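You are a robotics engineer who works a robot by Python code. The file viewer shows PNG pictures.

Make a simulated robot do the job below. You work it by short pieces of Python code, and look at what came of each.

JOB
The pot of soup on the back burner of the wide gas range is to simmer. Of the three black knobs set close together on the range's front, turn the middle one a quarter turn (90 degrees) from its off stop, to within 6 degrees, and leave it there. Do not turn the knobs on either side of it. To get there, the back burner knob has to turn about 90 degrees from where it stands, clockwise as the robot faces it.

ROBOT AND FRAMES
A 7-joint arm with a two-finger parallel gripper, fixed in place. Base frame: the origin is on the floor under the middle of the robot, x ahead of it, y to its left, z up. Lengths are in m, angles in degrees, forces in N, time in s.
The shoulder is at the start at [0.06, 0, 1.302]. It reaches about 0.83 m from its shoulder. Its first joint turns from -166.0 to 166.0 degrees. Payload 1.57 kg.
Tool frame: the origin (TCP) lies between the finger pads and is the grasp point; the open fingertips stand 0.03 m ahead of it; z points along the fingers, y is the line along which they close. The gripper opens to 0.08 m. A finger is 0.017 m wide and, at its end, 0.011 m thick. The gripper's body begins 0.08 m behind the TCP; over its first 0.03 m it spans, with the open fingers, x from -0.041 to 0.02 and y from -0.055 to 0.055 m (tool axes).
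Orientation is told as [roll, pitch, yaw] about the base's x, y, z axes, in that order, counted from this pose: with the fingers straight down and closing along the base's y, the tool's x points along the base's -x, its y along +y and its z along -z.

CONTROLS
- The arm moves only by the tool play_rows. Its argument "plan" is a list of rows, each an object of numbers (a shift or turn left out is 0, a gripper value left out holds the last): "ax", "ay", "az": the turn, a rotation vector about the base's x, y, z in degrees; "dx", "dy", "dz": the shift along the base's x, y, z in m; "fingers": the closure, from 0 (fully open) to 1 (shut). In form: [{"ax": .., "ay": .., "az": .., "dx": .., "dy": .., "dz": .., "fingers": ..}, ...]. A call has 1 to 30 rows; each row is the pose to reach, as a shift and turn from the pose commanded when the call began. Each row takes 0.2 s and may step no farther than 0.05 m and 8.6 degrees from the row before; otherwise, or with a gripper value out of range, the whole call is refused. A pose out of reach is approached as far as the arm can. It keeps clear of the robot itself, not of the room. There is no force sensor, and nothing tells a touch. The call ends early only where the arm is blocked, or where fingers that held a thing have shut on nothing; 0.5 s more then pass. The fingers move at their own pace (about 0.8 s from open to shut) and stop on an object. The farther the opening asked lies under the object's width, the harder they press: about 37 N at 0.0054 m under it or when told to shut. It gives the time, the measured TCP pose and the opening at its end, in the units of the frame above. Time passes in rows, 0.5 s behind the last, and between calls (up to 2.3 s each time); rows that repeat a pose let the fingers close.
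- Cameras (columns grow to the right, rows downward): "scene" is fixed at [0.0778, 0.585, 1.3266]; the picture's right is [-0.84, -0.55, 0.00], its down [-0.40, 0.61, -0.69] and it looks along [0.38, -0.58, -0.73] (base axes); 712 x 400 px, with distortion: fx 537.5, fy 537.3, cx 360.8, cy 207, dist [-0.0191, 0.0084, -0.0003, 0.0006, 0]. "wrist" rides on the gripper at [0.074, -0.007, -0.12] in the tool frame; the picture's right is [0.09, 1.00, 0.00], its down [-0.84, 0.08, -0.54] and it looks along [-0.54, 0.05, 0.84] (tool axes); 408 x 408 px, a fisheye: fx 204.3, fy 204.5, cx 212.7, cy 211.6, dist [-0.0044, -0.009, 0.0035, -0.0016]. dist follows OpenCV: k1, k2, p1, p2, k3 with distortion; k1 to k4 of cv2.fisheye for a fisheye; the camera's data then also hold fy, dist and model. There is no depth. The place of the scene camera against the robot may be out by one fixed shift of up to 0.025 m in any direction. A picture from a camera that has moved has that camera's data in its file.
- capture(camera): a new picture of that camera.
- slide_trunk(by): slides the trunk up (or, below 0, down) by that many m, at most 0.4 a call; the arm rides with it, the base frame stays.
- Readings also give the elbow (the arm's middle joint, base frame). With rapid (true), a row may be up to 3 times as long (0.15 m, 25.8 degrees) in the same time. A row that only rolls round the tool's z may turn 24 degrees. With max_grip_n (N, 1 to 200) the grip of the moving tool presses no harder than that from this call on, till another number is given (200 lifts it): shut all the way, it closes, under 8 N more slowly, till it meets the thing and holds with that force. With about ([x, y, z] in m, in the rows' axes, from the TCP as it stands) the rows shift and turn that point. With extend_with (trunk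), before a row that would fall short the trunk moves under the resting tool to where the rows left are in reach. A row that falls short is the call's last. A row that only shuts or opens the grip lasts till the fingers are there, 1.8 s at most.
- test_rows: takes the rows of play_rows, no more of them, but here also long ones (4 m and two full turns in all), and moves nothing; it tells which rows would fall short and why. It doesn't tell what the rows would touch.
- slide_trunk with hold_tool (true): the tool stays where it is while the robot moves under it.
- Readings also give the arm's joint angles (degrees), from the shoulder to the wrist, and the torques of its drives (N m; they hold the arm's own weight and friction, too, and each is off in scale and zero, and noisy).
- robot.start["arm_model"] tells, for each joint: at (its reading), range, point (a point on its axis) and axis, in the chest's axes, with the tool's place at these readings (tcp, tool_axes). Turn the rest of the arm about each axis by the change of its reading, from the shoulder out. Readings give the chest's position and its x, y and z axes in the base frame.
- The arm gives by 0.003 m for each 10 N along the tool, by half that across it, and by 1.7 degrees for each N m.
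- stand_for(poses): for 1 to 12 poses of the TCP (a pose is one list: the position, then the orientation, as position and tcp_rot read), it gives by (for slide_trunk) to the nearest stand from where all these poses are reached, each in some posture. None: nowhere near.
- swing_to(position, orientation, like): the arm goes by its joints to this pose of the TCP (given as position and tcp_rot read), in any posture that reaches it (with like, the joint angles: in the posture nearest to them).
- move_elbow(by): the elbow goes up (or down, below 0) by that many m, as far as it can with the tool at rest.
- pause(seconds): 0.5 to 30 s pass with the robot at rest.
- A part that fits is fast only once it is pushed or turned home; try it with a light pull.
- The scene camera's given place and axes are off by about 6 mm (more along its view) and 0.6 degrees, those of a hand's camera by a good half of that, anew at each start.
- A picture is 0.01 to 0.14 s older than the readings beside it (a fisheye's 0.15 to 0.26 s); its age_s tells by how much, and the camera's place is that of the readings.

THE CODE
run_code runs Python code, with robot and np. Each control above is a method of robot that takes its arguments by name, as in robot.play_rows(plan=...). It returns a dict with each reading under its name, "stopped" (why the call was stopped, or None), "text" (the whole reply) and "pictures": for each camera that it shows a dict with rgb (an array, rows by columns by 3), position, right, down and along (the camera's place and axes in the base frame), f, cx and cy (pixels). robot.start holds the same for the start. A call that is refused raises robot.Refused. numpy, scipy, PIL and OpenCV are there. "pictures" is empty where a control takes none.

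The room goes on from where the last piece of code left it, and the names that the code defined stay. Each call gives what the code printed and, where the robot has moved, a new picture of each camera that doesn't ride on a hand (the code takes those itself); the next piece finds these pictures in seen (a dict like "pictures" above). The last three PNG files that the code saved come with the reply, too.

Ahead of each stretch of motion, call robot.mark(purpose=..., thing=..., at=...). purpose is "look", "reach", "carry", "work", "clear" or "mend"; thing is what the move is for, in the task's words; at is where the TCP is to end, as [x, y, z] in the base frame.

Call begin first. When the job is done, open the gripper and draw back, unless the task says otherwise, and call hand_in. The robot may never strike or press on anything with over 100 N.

Request:
begin()

```text
The code runs in /workdir/runs/start0.
t: 0.0
position: [0.3561, 0.1445, 0.873]
tcp_rot: [0.0, 0.0, 0.0]
grip_width: 0.0801
joint angles: [-22.1, 2.3, -4.1, 111.9, 0.2, -114.3, 26.2]
joint torques: [0.64, 6.81, 0.25, 4.23, 0.05, 0.07, -0.01]
elbow: [0.0973, 0.0156, 1.0047]
trunk travel left (down, up): [-0.677, 0.313]
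chest position: [0.0009, -0.0005, 1.3015]
chest axes: [[1.0, 0.0, 0.0], [0.0, 1.0, 0.0], [0.0, 0.0, 1.0]]
at 0 s; pictures: scene
```

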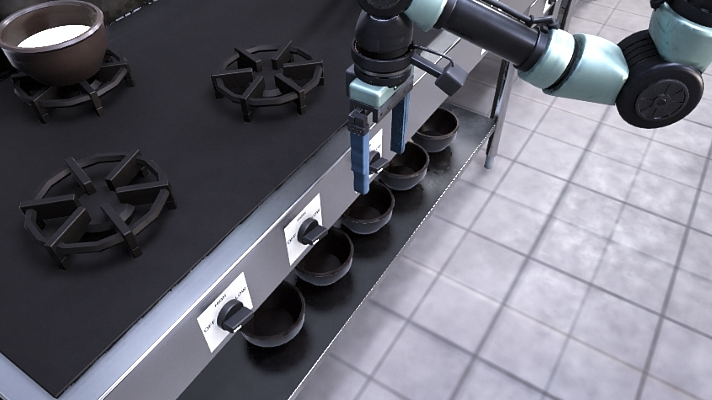

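```python
import json, cv2
from PIL import Image
print({k:(v if k not in('pictures',) else list(v)) for k,v in robot.start.items()})
s=robot.capture(camera="scene"); w=robot.capture(camera="wrist")
S=s['pictures']['scene']; W=w['pictures']['wrist']
for P in (S,W): print({k:v for k,v in P.items() if k!='rgb'})
Image.fromarray(S['rgb']).resize((1424,800),Image.LANCZOS).save('s.png')
Image.fromarray(W['rgb']).resize((1020,1020),Image.LANCZOS).save('w.png')
Image.fromarray(S['rgb']).crop((180,120,420,370)).resize((1200,1250),Image.LANCZOS).save('s2.png')
```

```text
{'stopped': None, 'text': 't: 0.0\nposition: [0.3561, 0.1445, 0.873]\ntcp_rot: [0.0, 0.0, 0.0]\ngrip_width: 0.0801\njoint angles: [-22.1, 2.3, -4.1, 111.9, 0.2, -114.3, 26.2]\njoint torques: [0.64, 6.81, 0.25, 4.23, 0.05, 0.07, -0.01]\nelbow: [0.0973, 0.0156, 1.0047]\ntrunk travel left (down, up): [-0.677, 0.313]\nchest position: [0.0009, -0.0005, 1.3015]\nchest axes: [[1.0, 0.0, 0.0], [0.0, 1.0, 0.0], [0.0, 0.0, 1.0]]', 't': 0.0, 'position': [0.3561, 0.1445, 0.873], 'tcp_rot': [0.0, 0.0, 0.0], 'grip_width': 0.0801, 'joint angles': [-22.1, 2.3, -4.1, 111.9, 0.2, -114.3, 26.2], 'joint torques': [0.64, 6.81, 0.25, 4.23, 0.05, 0.07, -0.01], 'elbow': [0.0973, 0.0156, 1.0047], 'trunk travel left (down, up)': [-0.677, 0.313], 'chest position': [0.0009, -0.0005, 1.3015], 'chest axes': [[1.0, 0.0, 0.0], [0.0, 1.0, 0.0], [0.0, 0.0, 1.0]], 'pictures': ['scene', 'wrist'], 'arm_model': {'at': [-22.1, 2.35, -4.07, 111.92, 0.18, -114.27, 26.23], 'range': [[-164.0, 164.0], [-66.0, 124.0], [-147.0, 147.0], [2.0, 147.0], [-164.0, 164.0], [-115.0, 115.0], [-172.0, 172.0]], 'point': [[0.06, 0.0, 0.09], [0.06, 0.0, 0.0], [0.0634, 0.0014, -0.0899], [0.0985, 0.0179, -0.2985], [0.1882, 0.062, -0.2866], [0.355, 0.1443, -0.2028], [0.355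, 0.1442, -0.2728]], 'axis': [[0.0, 0.0, -1.0], [0.3762, -0.9266, 0.0], [0.038, 0.0154, -0.9992], [0.4409, -0.8976, 0.0029], [0.8177, 0.403, 0.411], [0.442, -0.897, 0.0001], [0.0, -0.0001, -1.0]], 'slides': [False, False, False, False, False, False, False], 'tcp': [0.355, 0.1442, -0.4278], 'tool_axes': [[-1.0, -0.0001, 0.0], [-0.0001, 1.0, -0.0001], [0.0, -0.0001, -1.0]]}}
{'position': array([0.0778, 0.585 , 1.3266]), 'right': array([-0.8366, -0.5478,  0.    ]), 'down': array([-0.3974,  0.6069, -0.6883]), 'along': array([ 0.377 , -0.5758, -0.7254]), 'f': 537.5, 'cx': 360.8, 'cy': 207.0, 'fy': 537.3, 'dist': array([-0.0191,  0.0084, -0.0003,  0.0006,  0.    ]), 'model': 'radial', 'age_s': 0.117}
{'position': array([0.2829, 0.1378, 0.9951]), 'right': array([-9.250e-02,  9.957e-01, -8.000e-04]), 'down': array([0.8371, 0.0782, 0.5414]), 'along': array([ 0.5392,  0.0494, -0.8408]), 'f': 204.3, 'cx': 212.7, 'cy': 211.6, 'fy': 204.5, 'dist': array([-0.0044, -0.009 ,  0.0035, -0.0016]), 'model': 'fisheye', 'age_s': 0.212}
at 0 s; pictures: s.png, w.png, s2.png
```

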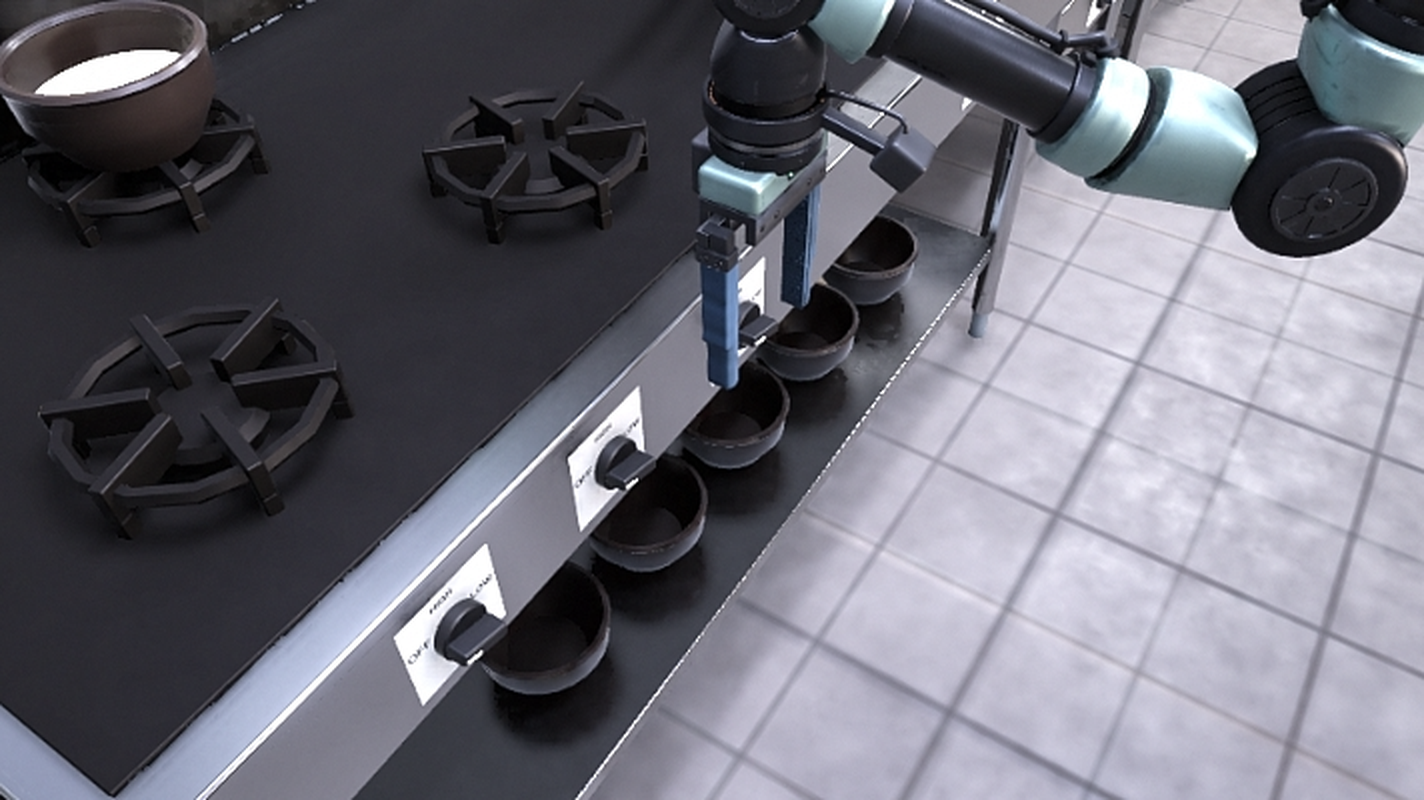

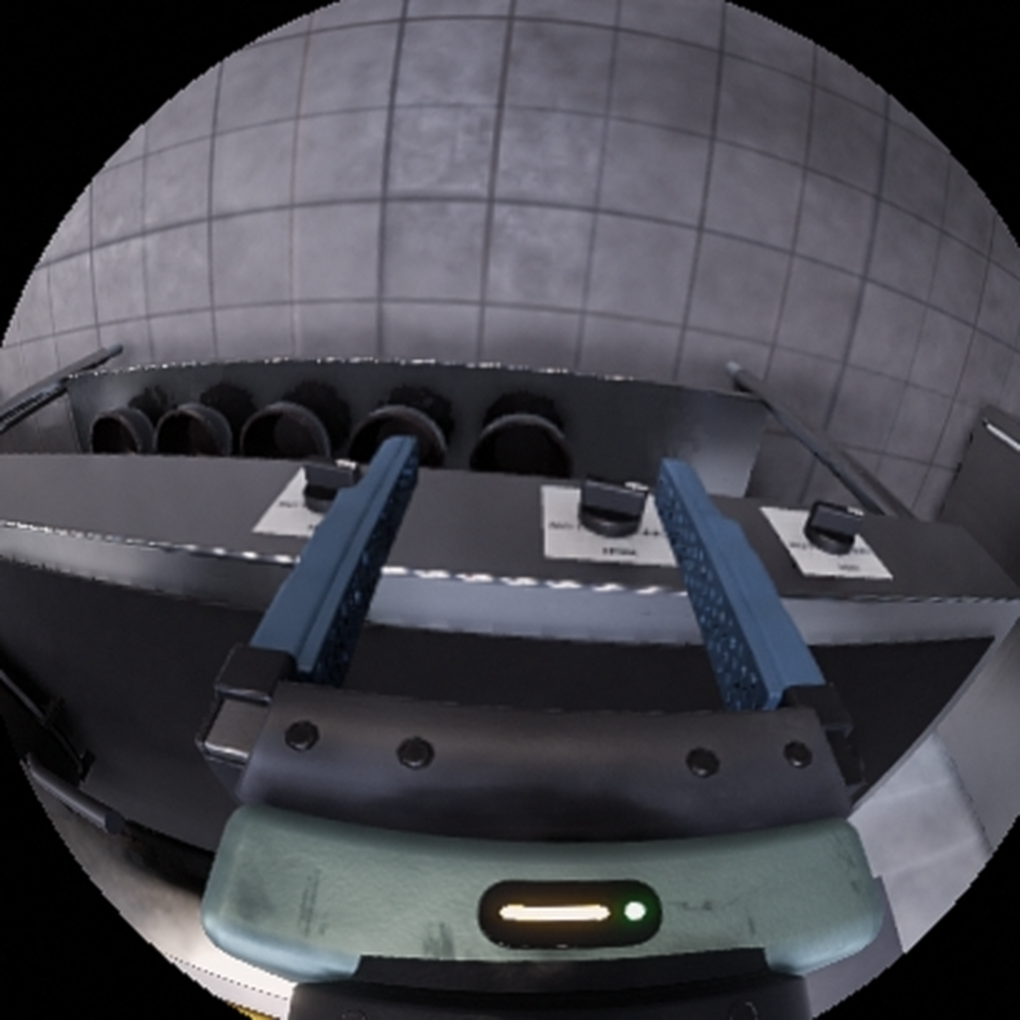

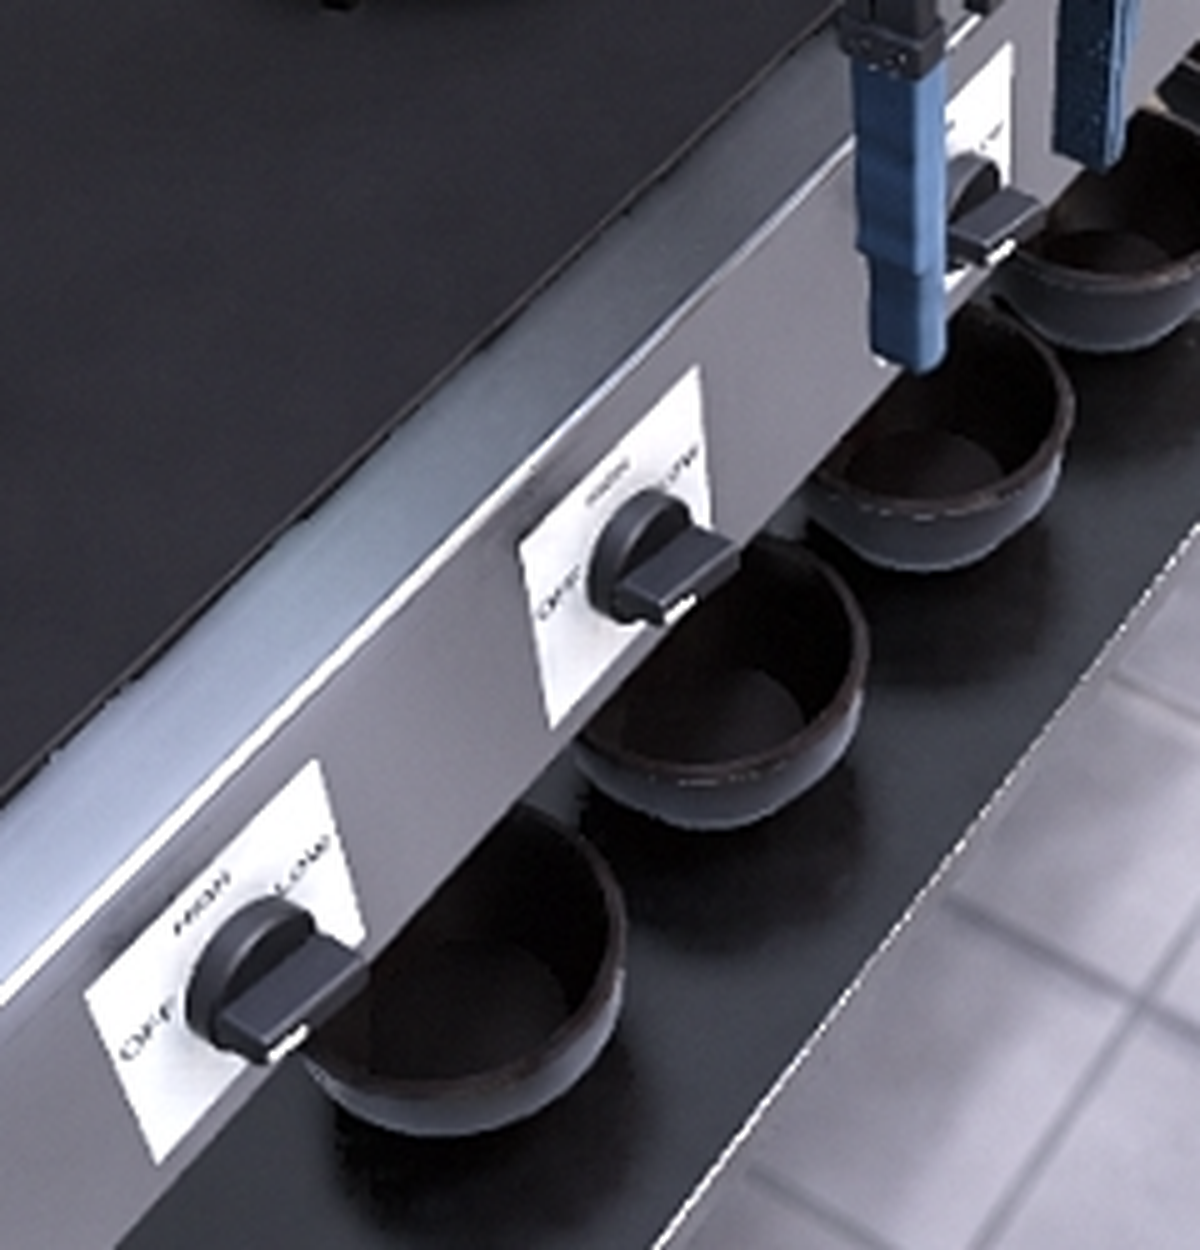

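```python
def crop(P,box,k,name):
    im=Image.fromarray(P['rgb']).crop(box).resize(((box[2]-box[0])*k,(box[3]-box[1])*k),Image.BICUBIC)
    im.save(name)
def cropg(P,box,k,name,g=0.6):
    a=(255*(P['rgb']/255.)**g).astype(np.uint8)
    Image.fromarray(a).crop(box).resize(((box[2]-box[0])*k,(box[3]-box[1])*k),Image.BICUBIC).save(name)
cropg(W,(205,180,365,245),9,'w1.png')
cropg(W,(90,170,170,230),12,'w2.png')
cropg(S,(275,185,345,275),12,'s1.png')
```

```text
at 0 s; pictures: w1.png, w2.png, s1.png
```

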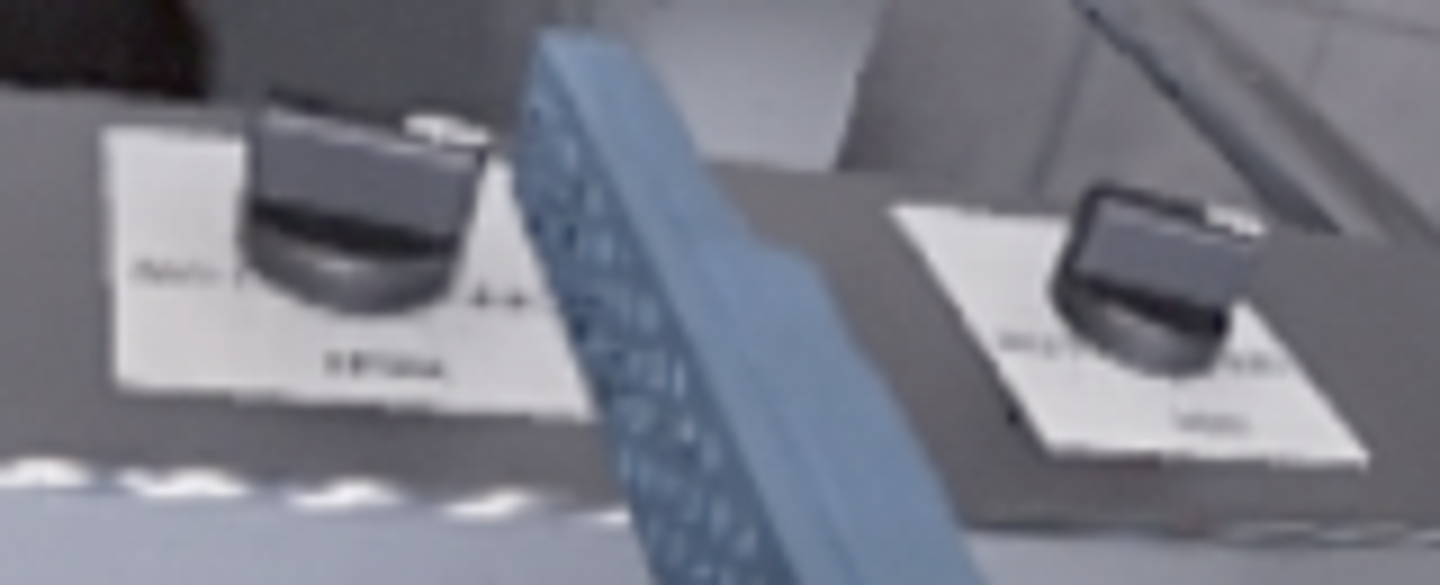

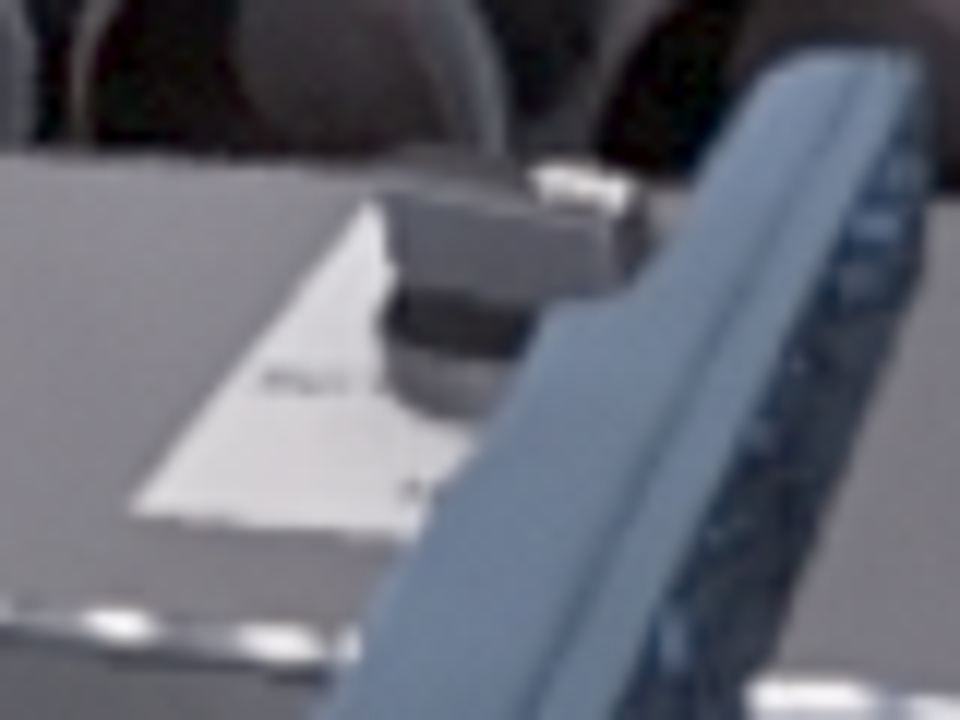

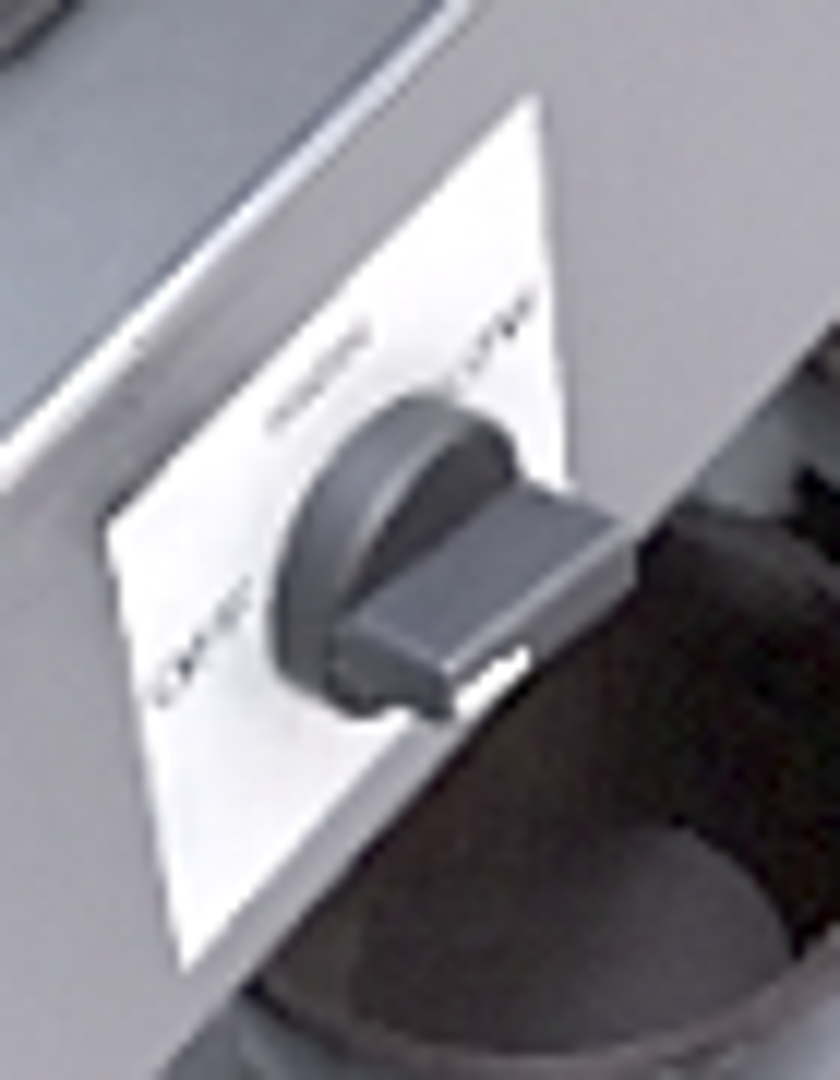

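```python
def K(P): return np.array([[P['f'],0,P['cx']],[0,P['fy'],P['cy']],[0,0,1.]])
def Rc(P): return np.array([P['right'],P['down'],P['along']]).T
def ray(P,uv):
    p=np.array(uv,float).reshape(1,1,2)
    if P['model']=='fisheye': n=cv2.fisheye.undistortPoints(p,K(P),np.array(P['dist']).reshape(4,1))
    else: n=cv2.undistortPoints(p,K(P),np.array(P['dist']))
    d=Rc(P)@np.array([*n.ravel(),1]); return np.array(P['position']),d/np.linalg.norm(d)
def proj(P,X):
    X=np.atleast_2d(X); c=(X-np.array(P['position']))@np.linalg.inv(Rc(P)).T
    if P['model']=='fisheye': u,_=cv2.fisheye.projectPoints(c.reshape(-1,1,3),np.zeros(3),np.zeros(3),K(P),np.array(P['dist']).reshape(4,1))
    else: u,_=cv2.projectPoints(c,np.zeros(3),np.zeros(3),K(P),np.array(P['dist']))
    return u.reshape(-1,2)
def tri(obs):
    A=np.zeros((3,3));b=np.zeros(3);rs=[ray(P,uv) for P,uv in obs]
    for o,d in rs:
        M=np.eye(3)-np.outer(d,d);A+=M;b+=M@o
    X=np.linalg.solve(A,b)
    return X,[np.linalg.norm(np.cross(X-o,d)) for o,d in rs]
def c(o,k,p): return (o[0]+p[0]/k-.5,o[1]+p[1]/k-.5)
w1=lambda *p:c((205,180),9,p); w2=lambda *p:c((90,170),12,p); s1=lambda *p:c((275,185),12,p); s2=lambda *p:c((180,120),5,p)
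pairs={'mid TR':(s1(537,92),w1(118,386)),
'L TR':(s2(317,758),w1(1050,452)),'L TL':(s2(85,993),w1(1370,465)),
'R TR':(s2(1013,40),w2(128,515)),
'mid mark':(s1(493,677),w1(447,130)),'L mark':(s2(288,1043),w1(1235,222)),'R mark':(s2(1000,252),w2(582,188)),
'mid bar TL':(s1(445,668),w1(480,160)),'mid bar TR':(s1(627,532),w1(265,113))}
for k,(a,b) in pairs.items():
    X,e=tri([(S,a),(W,b)]);print(k,X.round(4),np.round(e,4))
# fingertips check
tcp=np.array(s['position'])
for sy in(1,-1):
    X=tcp+[0,sy*0.0455,-0.03]; print(sy,(proj(S,X)[0]+.5-[180,120])*5, (proj(W,X)[0]+.5)*2.5)
```

```text
mid TR [0.4316 0.1583 0.7811] [0.0036 0.0036]
L TR [0.4379 0.3195 0.7704] [0.0055 0.0055]
L TL [0.4393 0.4022 0.7673] [0.0055 0.0055]
R TR [0.4133 0.0144 0.8102] [0.0017 0.0017]
mid mark [0.406  0.2084 0.7392] [0.0049 0.0049]
L mark [0.4095 0.373  0.7308] [0.006 0.006]
R mark [0.3984 0.0481 0.7565] [0.0043 0.0043]
mid bar TL [0.4086 0.2134 0.744 ] [0.0046 0.0046]
mid bar TR [0.4073 0.1795 0.7368] [0.0049 0.0049]
Traceback (most recent call last):
  File "code3", line 30, in <module>
    tcp=np.array(s['position'])
                 ~^^^^^^^^^^^^
KeyError: 'position'
at 0 s; pictures: none, as the robot has not moved
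```

```python
tcp=np.array(robot.start['position'])
for sy in(1,-1):
  for sx in (1,-1):
    for yy in (0.04,0.051):
        X=tcp+[sx*0.0085,sy*yy,-0.03]; print(sy,sx,yy,((proj(S,X)[0]+.5-[340,100])*10).round(), ((proj(W,X)[0]+.5-[130,160])*7).round())
cropg(S,(340,100,420,205),10,'s1.png')
cropg(W,(130,160,310,250),7,'w1.png')
cropg(W,(0,120,408,290),4,'w2.png')
```

```text
1 1 0.04 [ 53. 887.] [897. 282.]
1 1 0.051 [  4. 937.] [981. 289.]
1 -1 0.04 [163. 938.] [925. 158.]
1 -1 0.051 [115. 990.] [1011.  168.]
-1 1 0.04 [383. 544.] [249. 228.]
-1 1 0.051 [425. 500.] [162. 223.]
-1 -1 0.04 [489. 589.] [247.  99.]
-1 -1 0.051 [531. 544.] [156.  94.]
at 0 s; pictures: s1.png, w1.png, w2.png
```

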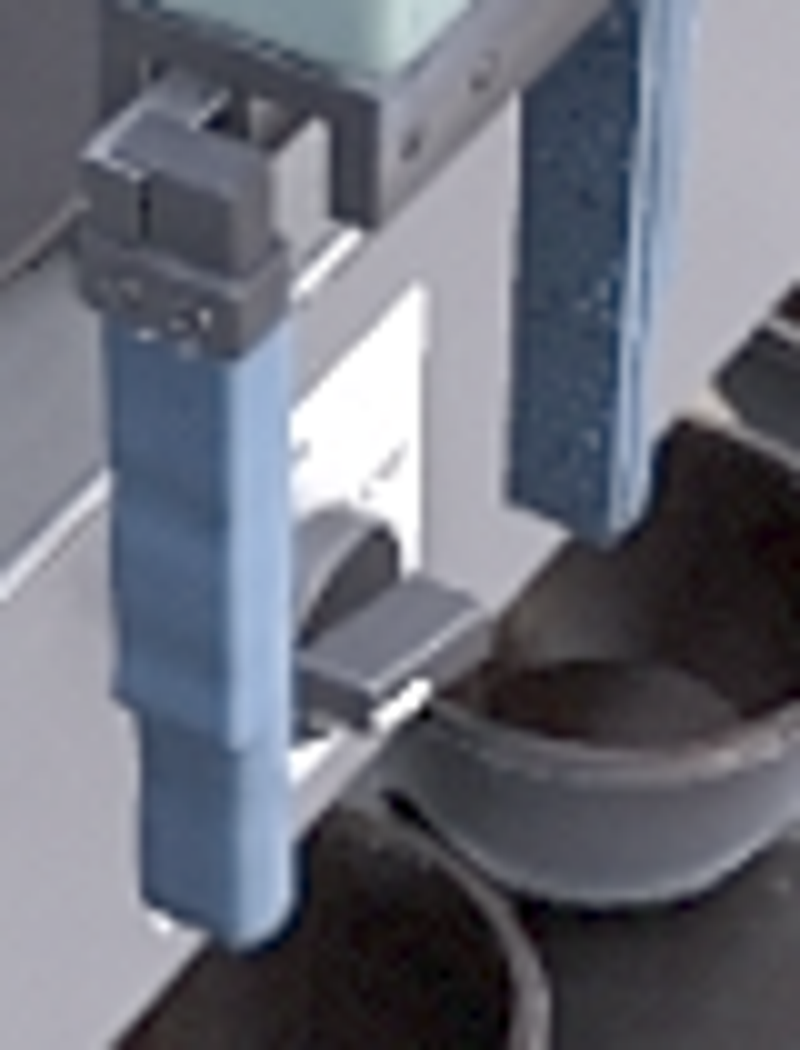

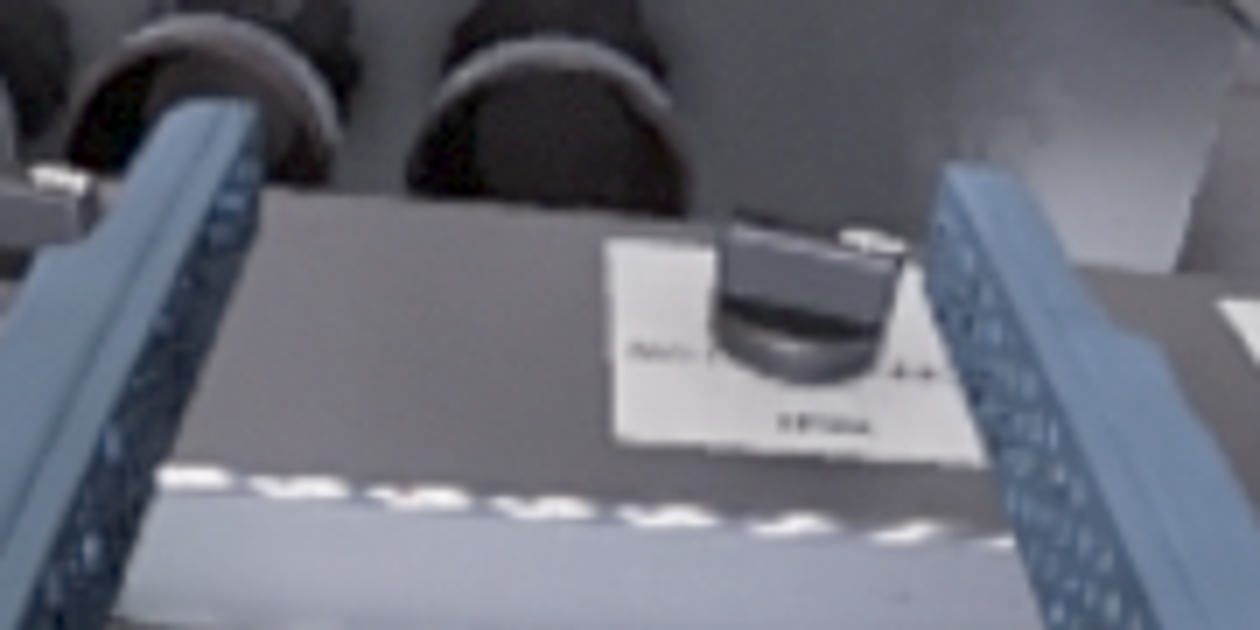

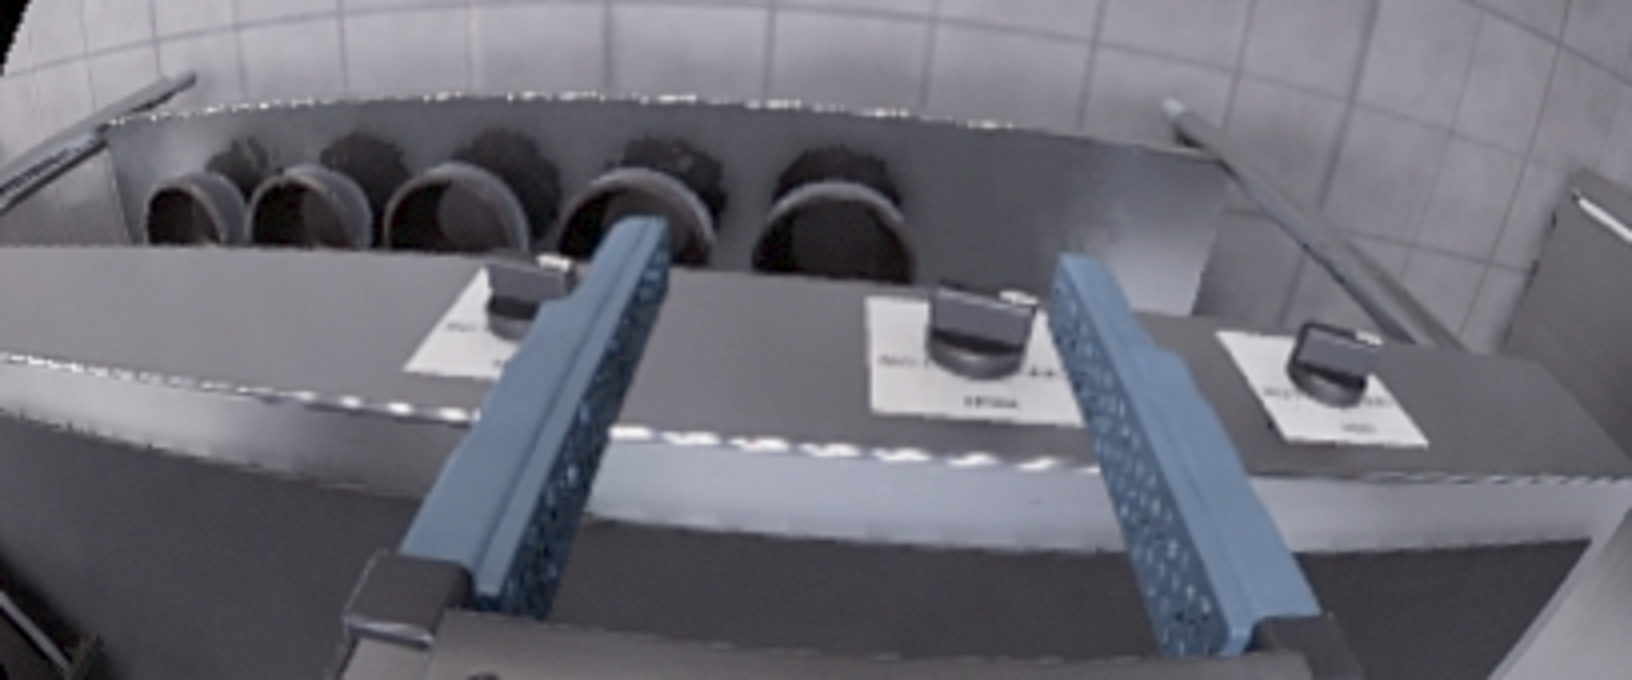

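```python
from scipy.optimize import least_squares
from scipy.spatial.transform import Rotation as Rot
R0=np.diag([-1.,1,-1])
def Rtool(rpy): return Rot.from_euler('xyz',rpy,degrees=True).as_matrix()@R0
def adj(P,dp,dr,local):
    Q=dict(P);R=Rc(P); u,_,vt=np.linalg.svd(R);R=u@vt
    Q['position']=np.array(P['position'])+(R@dp if local else dp)
    R=R@Rot.from_rotvec(dr).as_matrix()
    Q['right'],Q['down'],Q['along']=R.T
    return Q
s3=lambda *p:c((340,100),10,p); w3=lambda *p:c((130,160),7,p); w4=lambda *p:c((0,120),4,p); s0=lambda *p:c((0,0),2,p)
names=['sx','sy','sz','sa','sb','sc','wx','wy','wz','wa','wb','wc','X','Y','Z','yaw','tilt','pw','ph','dL','dR','H','bl','bt','ang','h0','mk','ze','zb']
x0=dict.fromkeys(names,0.);x0.update(X=.43,Y=.2,Z=.74,pw=.042,ph=.042,dL=.16,dR=-.16,H=.028,bl=.018,bt=.004,ang=.2,h0=.01,mk=.012,ze=.06,zb=-.05)
def frame(p):
    R=Rot.from_euler('ZY',[p['yaw'],p['tilt']]).as_matrix()
    return np.array([p['X'],p['Y'],p['Z']]),R
def pts(p):
    O,R=frame(p); out={}
    for n,d in(('M',0),('L',p['dL']),('R',p['dR'])):
        for nm,a,b in(('TL',1,1),('TR',-1,1),('BL',1,-1),('BR',-1,-1)):
            out[n+nm]=O+R@[0,d+a*p['pw'],b*p['ph']]
            Rk=Rot.from_rotvec([p['ang'],0,0]).as_matrix()
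            out[n+'b'+nm]=O+R@(np.array([0,d,0])+Rk@[-p['H'],a*p['bl'],b*p['bt']])
            out[n+'r'+nm]=O+R@(np.array([0,d,0])+Rk@[-p['h0'],a*p['bl'],b*p['bt']])
        out[n+'mark']=O+R@(np.array([0,d,0])+Rk@[-p['H'],p['mk'],0])
    return out
obsS={'MTR':s1(537,92),'MTL':s1(105,525),'MBL':s1(183,972),'LTR':s2(317,758),'LTL':s2(85,993),'LBL':s2(158,1165),'RTR':s3(423,282),
 'Mmark':s1(493,677),'Lmark':s2(288,1043),'Rmark':s3(400,704),'MbTL':s1(445,668),'MbTR':s1(630,532),'MbBR':s1(637,580),'MbBL':s1(450,720),'MrTL':s1(338,620),'MrTR':s1(522,482),
 'RbTL':s3(368,692),'RbTR':s3(487,607),'RrTR':s3(415,573)}
obsW={'MTR':w1(118,386),'MBR':w1(103,128),'LTR':w1(1050,452),'LTL':w1(1370,465),'LBR':w1(888,205),'RTR':w2(128,515),'RBR':w2(368,200),
 'Mmark':w1(447,130),'Lmark':w1(1235,222),'Rmark':w2(582,188),'MbTL':w1(482,160),'MbTR':w1(262,113),'MrTR':w1(255,200),'MrTL':w1(463,240)}
fingS=[(tcp+[.0085,-.04,-.03],s3(505,497)),(tcp+[-.0085,-.04,-.03],s3(610,545)),(tcp+[.0085,.051,-.03],s3(138,902)),(tcp+[-.0085,.051,-.03],s3(243,952))]
fingW=[(tcp+[-.0085,.04,-.03],w3(945,165)),(tcp+[-.0085,-.04,-.03],w3(252,100))]
edgeS=[s2(5,995),s2(300,740),s2(600,388),s2(840,150),s0(200,795)]
edgeS=[s2(5,995),s1(20,465),s1(440,15),s2(840,150),s0(200,795)]
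edgeW=[w4(12,357),w4(328,402),w4(455,414),w4(630,434),w4(830,450),w4(1045,465),w4(1380,479),w4(1590,481)]
botW=[w4(20,247),w4(400,252),w4(720,267),w4(1180,317),w4(1500,356)]
botS=[s2(120,1248),s1(245,985),s1(830,335),s2(800,480),s3(670,425)]
def linres(P,uv,A,d):
    o,r=ray(P,uv); n=np.cross(A-o,d); n/=np.linalg.norm(n); return (r@n)*P['f']
def cams(p):
    v=[p[n] for n in names[:12]];v=np.array(v)
    return (lambda P:adj(P,v[0:3],v[3:6],False)),(lambda P:adj(P,v[6:9],v[9:12],True))
extra=[]
def res(x):
    p=dict(zip(names,x));fs,fw=cams(p);Sa=fs(S);Wa=fw(W);Q=pts(p);O,R=frame(p);r=[]
    for k,u in obsS.items(): r+=list((proj(Sa,Q[k])[0]-u)/.5)
    for k,u in obsW.items(): r+=list((proj(Wa,Q[k])[0]-u)/.5)
    for X,u in fingS: r+=list((proj(Sa,X)[0]-u)/.8)
    for X,u in fingW: r+=list((proj(Wa,X)[0]-u)/1.)
    for u in edgeS: r.append(linres(Sa,u,O+R@[0.002,0,p['ze']],R[:,1])/1.)
    for u in edgeW: r.append(linres(Wa,u,O+R@[0.002,0,p['ze']],R[:,1])/1.)
    for u in botS: r.append(linres(Sa,u,O+R@[0.001,0,p['zb']],R[:,1])/1.)
    for u in botW: r.append(linres(Wa,u,O+R@[0.001,0,p['zb']],R[:,1])/1.)
    for f in extra: r+=list(f(p,fs,fw,Q))
    r+=list(x[0:3]/.015)+list(x[3:6]/np.radians(.5))+list(x[6:9]/.003)+list(x[9:12]/np.radians(.3))+[p['tilt']/np.radians(3)]
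    return np.array(r)
def fit():
    global sol,pp
    sol=least_squares(res,[x0[n] for n in names],x_scale=.01,loss='soft_l1');pp=dict(zip(names,sol.x))
    sd=np.sqrt(np.diag(np.linalg.inv(sol.jac.T@sol.jac)))
    for n,v,e in zip(names,sol.x,sd):
        k=57.3 if n in('sa','sb','sc','wa','wb','wc','yaw','tilt','ang') else 1000
        print(n,round(v*k,2),'+-',round(e*k,2),end='; ')
    print();print(res(sol.x).round(1))
fit()
```

```text
sx 19.77 +- 5.18; sy 5.39 +- 4.66; sz -5.75 +- 7.01; sa -0.43 +- 0.33; sb 0.23 +- 0.35; sc 0.45 +- 0.32; wx -1.8 +- 1.0; wy -0.92 +- 1.01; wz 1.69 +- 1.8; wa -0.07 +- 0.27; wb 0.13 +- 0.25; wc -0.18 +- 0.26; X 449.04 +- 1.83; Y 200.64 +- 1.09; Z 718.98 +- 2.64; yaw 0.12 +- 0.32; tilt 0.65 +- 0.56; pw 41.93 +- 0.59; ph 41.93 +- 0.75; dL 168.2 +- 1.98; dR -178.04 +- 2.04; H 28.24 +- 0.55; bl 18.67 +- 0.43; bt 4.14 +- 0.48; ang 13.38 +- 1.21; h0 11.43 +- 0.61; mk 12.01 +- 0.55; ze 63.12 +- 1.33; zb -57.17 +- 1.97; 
[-0.7 -0.3  0.1  0.7  0.3  0.2 -0.5 -1.3 -0.4  0.2  0.5 -0.1 -0.3 -0.5
 -1.2 -0.1 -0.5 -0.9 -0.7 -0.5  1.6  1.5  0.7 -0.4 -1.3  0.3  0.1  1.7
  0.6 -0.1  0.3 -1.1  2.2  0.8  1.   0.3 -1.8  0.1 -0.3 -0.2  1.3 -0.1
  0.2 -0.8  0.5  0.1  0.9 -0.1  0.1 -0.5 -0.3  1.4 -0.5  1.4 -0.7  1.
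 -0.   0.7  0.  -1.   0.6 -0.5 -1.  -0.8 -0.2  0.1 -0.2  0.2  0.3 -0.2
 -0.6 -0.2  0.6  0.1 -0.6 -0.3  0.5  0.2 -0.3 -1.   0.6  0.5  1.6  0.1
  0.1 -0.5  0.  -0.2 -0.1 -0.1 -0.2 -0.3 -0.1 -0.2  0.8  0.   0.4 -0.1
 -1.   0.7 -0.   1.3  0.4 -0.4 -0.9  0.5  0.9 -0.6 -0.3  0.6 -0.2  0.4
 -0.6  0.2]
at 0 s; pictures: none, as the robot has not moved
```

```python
import warnings; warnings.filterwarnings('ignore')
def Rk(roll): return Rot.from_rotvec([np.radians(roll),0,0])*Rot.from_rotvec([0,-np.pi/2,0])
def pose(p,roll): return [float(v) for v in list(p)+list(Rk(roll).as_euler('xyz',degrees=True))]
def row(d,rv,f=None):
    r=dict(zip(('dx','dy','dz','ax','ay','az'),[float(v) for v in list(d)+list(rv)]))
    if f is not None:r['fingers']=float(f)
    return r
pre=np.array([.365,.2006,.719]);gr=np.array([.4045,.2006,.719])
for r0 in(-76.6,103.4):
    print(r0,robot.stand_for(poses=[pose(pre,r0),pose(gr,r0),pose(gr,r0+45),pose(gr,r0+90),pose(pre,r0+90)])['text'])
    plan=[row(p-tcp,Rk(r).as_rotvec(degrees=True)) for p,r in((pre,r0),(gr,r0),(gr,r0+45),(gr,r0+90),(pre,r0+90))]
    print(robot.test_rows(plan=plan)['text'])
```

```text
-76.6 by: -0.2
would fall short: row 1, 2, 3, 4, 5 (row 1: the arm is stretched; short by 0.007 m and 5.0 degrees; the last pose is in reach with the trunk moved by -0.1 m; with extend_with the robot looks for a place from which the rows are in reach)
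103.4 by: -0.2
would fall short: row 1, 2, 3, 4, 5 (row 1: the arm is stretched; short by 0.006 m and 5.0 degrees; the last pose is in reach with the trunk moved by -0.1 m; with extend_with the robot looks for a place from which the rows are in reach)
at 0 s; pictures: scene
```

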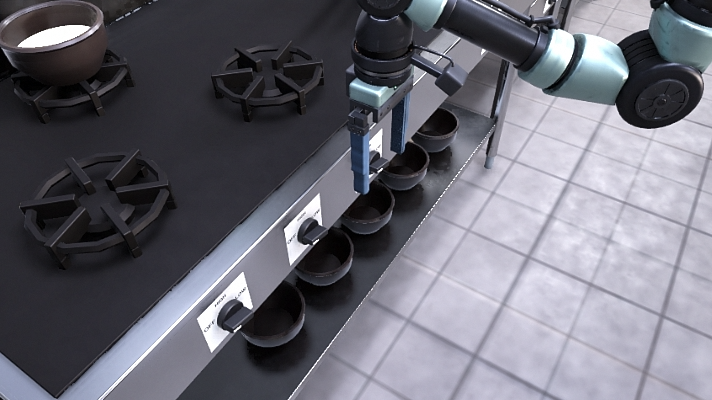

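```python
am=robot.start['arm_model'];at=np.array(am['at']);rng=np.array(am['range'])
def fk(q,chest):
    R=np.eye(3);t=np.zeros(3);ps=[];ax=[]
    for i in range(7):
        p=np.array(am['point'][i]);a=np.array(am['axis'][i]);a=a/np.linalg.norm(a)
        ps.append(R@p+t+chest);ax.append(R@a)
        Ri=Rot.from_rotvec(a*np.radians(q[i]-at[i])).as_matrix()
        t=t+R@(p-Ri@p);R=R@Ri
    X=R@np.array(am['tcp'])+t+chest
    J=np.array([np.r_[np.cross(a,X-p),a] for p,a in zip(ps,ax)]).T
    return X,R@np.array(am['tool_axes']).T,J,ps
def ik(q,chest,X,R):
    q=q.copy()
    for _ in range(60):
        x,r,J,ps=fk(q,chest);e=np.r_[X-x,Rot.from_matrix(R@r.T).as_rotvec()]
        if np.linalg.norm(e)<1e-5:break
        q=np.clip(q+np.degrees(J.T@np.linalg.solve(J@J.T+1e-4*np.eye(6),e)),rng[:,0],rng[:,1])
    return q,np.linalg.norm(e),ps
ch0=np.array(robot.start['chest position'])
for dz in(-.1,-.15,-.2):
  for r0 in(-76.6,103.4):
    q=at.copy();ch=ch0+[0,0,dz];st=tcp+[0,0,dz];print(dz,r0)
    for u in np.linspace(0,1,21)[1:]:
        q,e,ps=ik(q,ch,st+(pre-st)*u,Rot.from_rotvec(Rk(r0).as_rotvec()*u).as_matrix()@R0)
        if round(u*20)%5==0:print('  ',u,q.round(),round(e,4),ps[3].round(2),ps[5].round(2))
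    for r in np.arange(0,91,10):
        q,e,ps=ik(q,ch,gr,Rk(r0+r).as_matrix()@R0)
        if r in(0,90):print('  turn',r,q.round(),round(e,4),ps[3].round(2))
```

```text
-0.1 -76.6
   0.25 [ -30.   -5.  -12.  113.  -24. -100.   21.] 0.0 [0.06 0.01 0.9 ] [0.28 0.21 0.97]
   0.5 [-38. -11. -17. 105. -49. -84.  23.] 0.0 [ 0.03 -0.01  0.9 ] [0.21 0.24 0.9 ]
   0.75 [-45. -13. -17.  90. -76. -72.  33.] 0.0 [ 0.03 -0.02  0.9 ] [0.16 0.23 0.81]
   1.0 [ -50.  -11.  -13.   69. -107.  -69.   48.] 0.0 [ 0.04 -0.02  0.9 ] [0.14 0.2  0.72]
  turn 0 [ -49.   -7.   -9.   66. -109.  -63.   49.] 0.0 [ 0.05 -0.    0.9 ]
  turn 90 [ -51.   -7.   -7.   66. -109.  -63.  139.] 0.0 [ 0.05 -0.    0.9 ]
-0.1 103.4
   0.25 [-19. -15.  -3. 122.   7. -83.  43.] 0.0 [ 0.01 -0.02  0.9 ] [0.29 0.1  0.96]
   0.5 [-14. -31.  -9. 119.   6. -41.  59.] 0.0 [-0.06 -0.03  0.93] [0.21 0.09 0.89]
   0.75 [  7. -36. -24. 101.  -0.   4.  72.] 0.0 [-0.09  0.03  0.94] [0.16 0.12 0.8 ]
   1.0 [ 33. -31. -45.  69.  10.  47.  75.] 0.0 [-0.04  0.09  0.93] [0.14 0.2  0.72]
  turn 0 [ 40. -26. -52.  66.  12.  45.  74.] 0.0 [-0.01  0.09  0.92]
  turn 90 [ 23. -18. -52.  66.  37.  49. 151.] 0.0 [0.   0.05 0.91]
-0.15 -76.6
   0.25 [ -30.   -4.  -12.  115.  -24. -102.   20.] 0.0 [0.06 0.01 0.85] [0.28 0.21 0.93]
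   0.5 [-38. -11. -17. 110. -49. -87.  20.] 0.0 [ 0.03 -0.01  0.85] [0.21 0.24 0.87]
   0.75 [-45. -15. -17.  99. -75. -74.  26.] 0.0 [ 0.02 -0.03  0.85] [0.16 0.23 0.8 ]
   1.0 [ -51.  -16.  -12.   85. -104.  -65.   37.] 0.0 [ 0.02 -0.04  0.86] [0.14 0.2  0.72]
  turn 0 [ -50.  -13.   -7.   82. -104.  -59.   37.] 0.0 [ 0.03 -0.03  0.85]
  turn 90 [ -53.  -13.   -5.   82. -103.  -60.  127.] 0.0 [ 0.04 -0.03  0.85]
-0.15 103.4
   0.25 [-19. -15.  -3. 124.   7. -86.  43.] 0.0 [ 0.02 -0.01  0.85] [0.29 0.1  0.93]
   0.5 [-15. -31.  -9. 124.   5. -45.  60.] 0.0 [-0.07 -0.03  0.88] [0.21 0.09 0.87]
   0.75 [  7. -40. -25. 110.  -6.  -2.  75.] 0.0 [-0.11  0.03  0.9 ] [0.16 0.12 0.79]
   1.0 [ 32. -40. -41.  85.   2.  38.  77.] 0.0 [-0.08  0.11  0.91] [0.14 0.2  0.72]
  turn 0 [ 38. -36. -46.  82.   3.  35.  77.] 0.0 [-0.05  0.11  0.9 ]
  turn 90 [ 20. -26. -45.  82.  34.  39. 146.] 0.0 [-0.04  0.06  0.87]
-0.2 -76.6
   0.25 [ -30.   -3.  -12.  116.  -24. -105.   20.] 0.0 [0.07 0.01 0.8 ] [0.28 0.21 0.89]
   0.5 [-38. -10. -17. 114. -49. -91.  17.] 0.0 [ 0.04 -0.01  0.8 ] [0.21 0.24 0.85]
   0.75 [-45. -16. -17. 107. -73. -76.  19.] 0.0 [ 0.02 -0.03  0.81] [0.16 0.23 0.79]
   1.0 [ -51.  -20.  -11.   98. -100.  -63.   27.] 0.0 [ 0.01 -0.06  0.81] [0.14 0.2  0.72]
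  turn 0 [-50. -17.  -7.  96. -99. -57.  26.] 0.0 [ 0.02 -0.04  0.81]
  turn 90 [-53. -16.  -5.  95. -98. -58. 116.] 0.0 [ 0.02 -0.04  0.81]
-0.2 103.4
   0.25 [-19. -14.  -3. 126.   7. -88.  44.] 0.0 [ 0.02 -0.01  0.8 ] [0.29 0.1  0.89]
   0.5 [-15. -31.  -9. 129.   4. -50.  62.] 0.0 [-0.06 -0.03  0.83] [0.21 0.09 0.84]
   0.75 [  7. -42. -26. 118. -11.  -8.  80.] 0.0 [-0.12  0.03  0.86] [0.16 0.12 0.78]
   1.0 [ 33. -48. -40.  98.  -7.  31.  81.] 0.0 [-0.1   0.13  0.88] [0.14 0.2  0.72]
  turn 0 [ 39. -43. -44.  96.  -6.  27.  81.] 0.0 [-0.07  0.13  0.87]
  turn 90 [ 23. -34. -44.  96.  31.  30. 143.] 0.0 [-0.07  0.08  0.84]
at 0 s; pictures: none, as the robot has not moved
```

```python
r0=-76.6
robot.mark(purpose="reach",thing="middle knob (back burner knob)",at=[float(v) for v in gr])
a=robot.slide_trunk(by=-0.15);print(a['text'])
W1=robot.capture(camera="wrist")['pictures']['wrist'];S1=robot.capture(camera="scene")['pictures']['scene'];a1=a
p0=np.array(a['position']);Ra=Rot.from_euler('xyz',a['tcp_rot'],degrees=True)
rv=(Rk(r0)*Ra.inv()).as_rotvec(degrees=True)
def ease(n,m=3):
    v=np.minimum(np.minimum(np.arange(1,n+1),np.arange(n,0,-1)),m).astype(float);return np.cumsum(v)/v.sum()
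plan=[row((pre-p0)*u,rv*u,0.6*u) for u in ease(17)]
t=robot.test_rows(plan=plan);print(t['text'])
if a['stopped'] is None and 'would fall short' not in t['text']:
    a=robot.play_rows(plan=plan);print(a['text']);a2=a
    W2=robot.capture(camera="wrist")['pictures']['wrist'];S2=robot.capture(camera="scene")['pictures']['scene']
    cropg(W2,(0,0,408,408),3,'w2.png',.8)
cropg(W1,(0,0,408,408),3,'w1.png',.8)
```

```text
t: 2.4
position: [0.3545, 0.144, 0.7239]
tcp_rot: [0.0, 0.0, 0.0]
grip_width: 0.0801
joint angles: [-22.4, 2.4, -3.7, 112.0, 0.2, -114.3, 26.2]
joint torques: [0.89, 6.23, -0.09, 3.91, 0.05, 0.12, -0.03]
elbow: [0.0985, 0.0173, 0.8517]
trunk travel left (down, up): [-0.527, 0.463]
chest position: [-0.0001, 0.0006, 1.1515]
chest axes: [[1.0, 0.0, 0.0], [0.0, 1.0, 0.0], [0.0, 0.0, 1.0]]
every row is in reach
t: 6.1
position: [0.3661, 0.2021, 0.7186]
tcp_rot: [-90.1, -13.3, 90.2]
grip_width: 0.0321
joint angles: [-50.8, -16.4, -11.4, 84.9, -103.9, -64.9, 36.8]
joint torques: [-0.03, 3.2, 0.06, 4.5, -0.91, -0.24, 0.06]
elbow: [0.0212, -0.0384, 0.8513]
joints allow a turn about the tool's z of: [130.0, -210.0]
trunk travel left (down, up): [-0.527, 0.463]
chest position: [-0.0001, 0.0006, 1.1515]
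chest axes: [[1.0, 0.0, 0.0], [0.0, 1.0, 0.0], [0.0, 0.0, 1.0]]
at 6 s; pictures: scene, w2.png, w1.png
```

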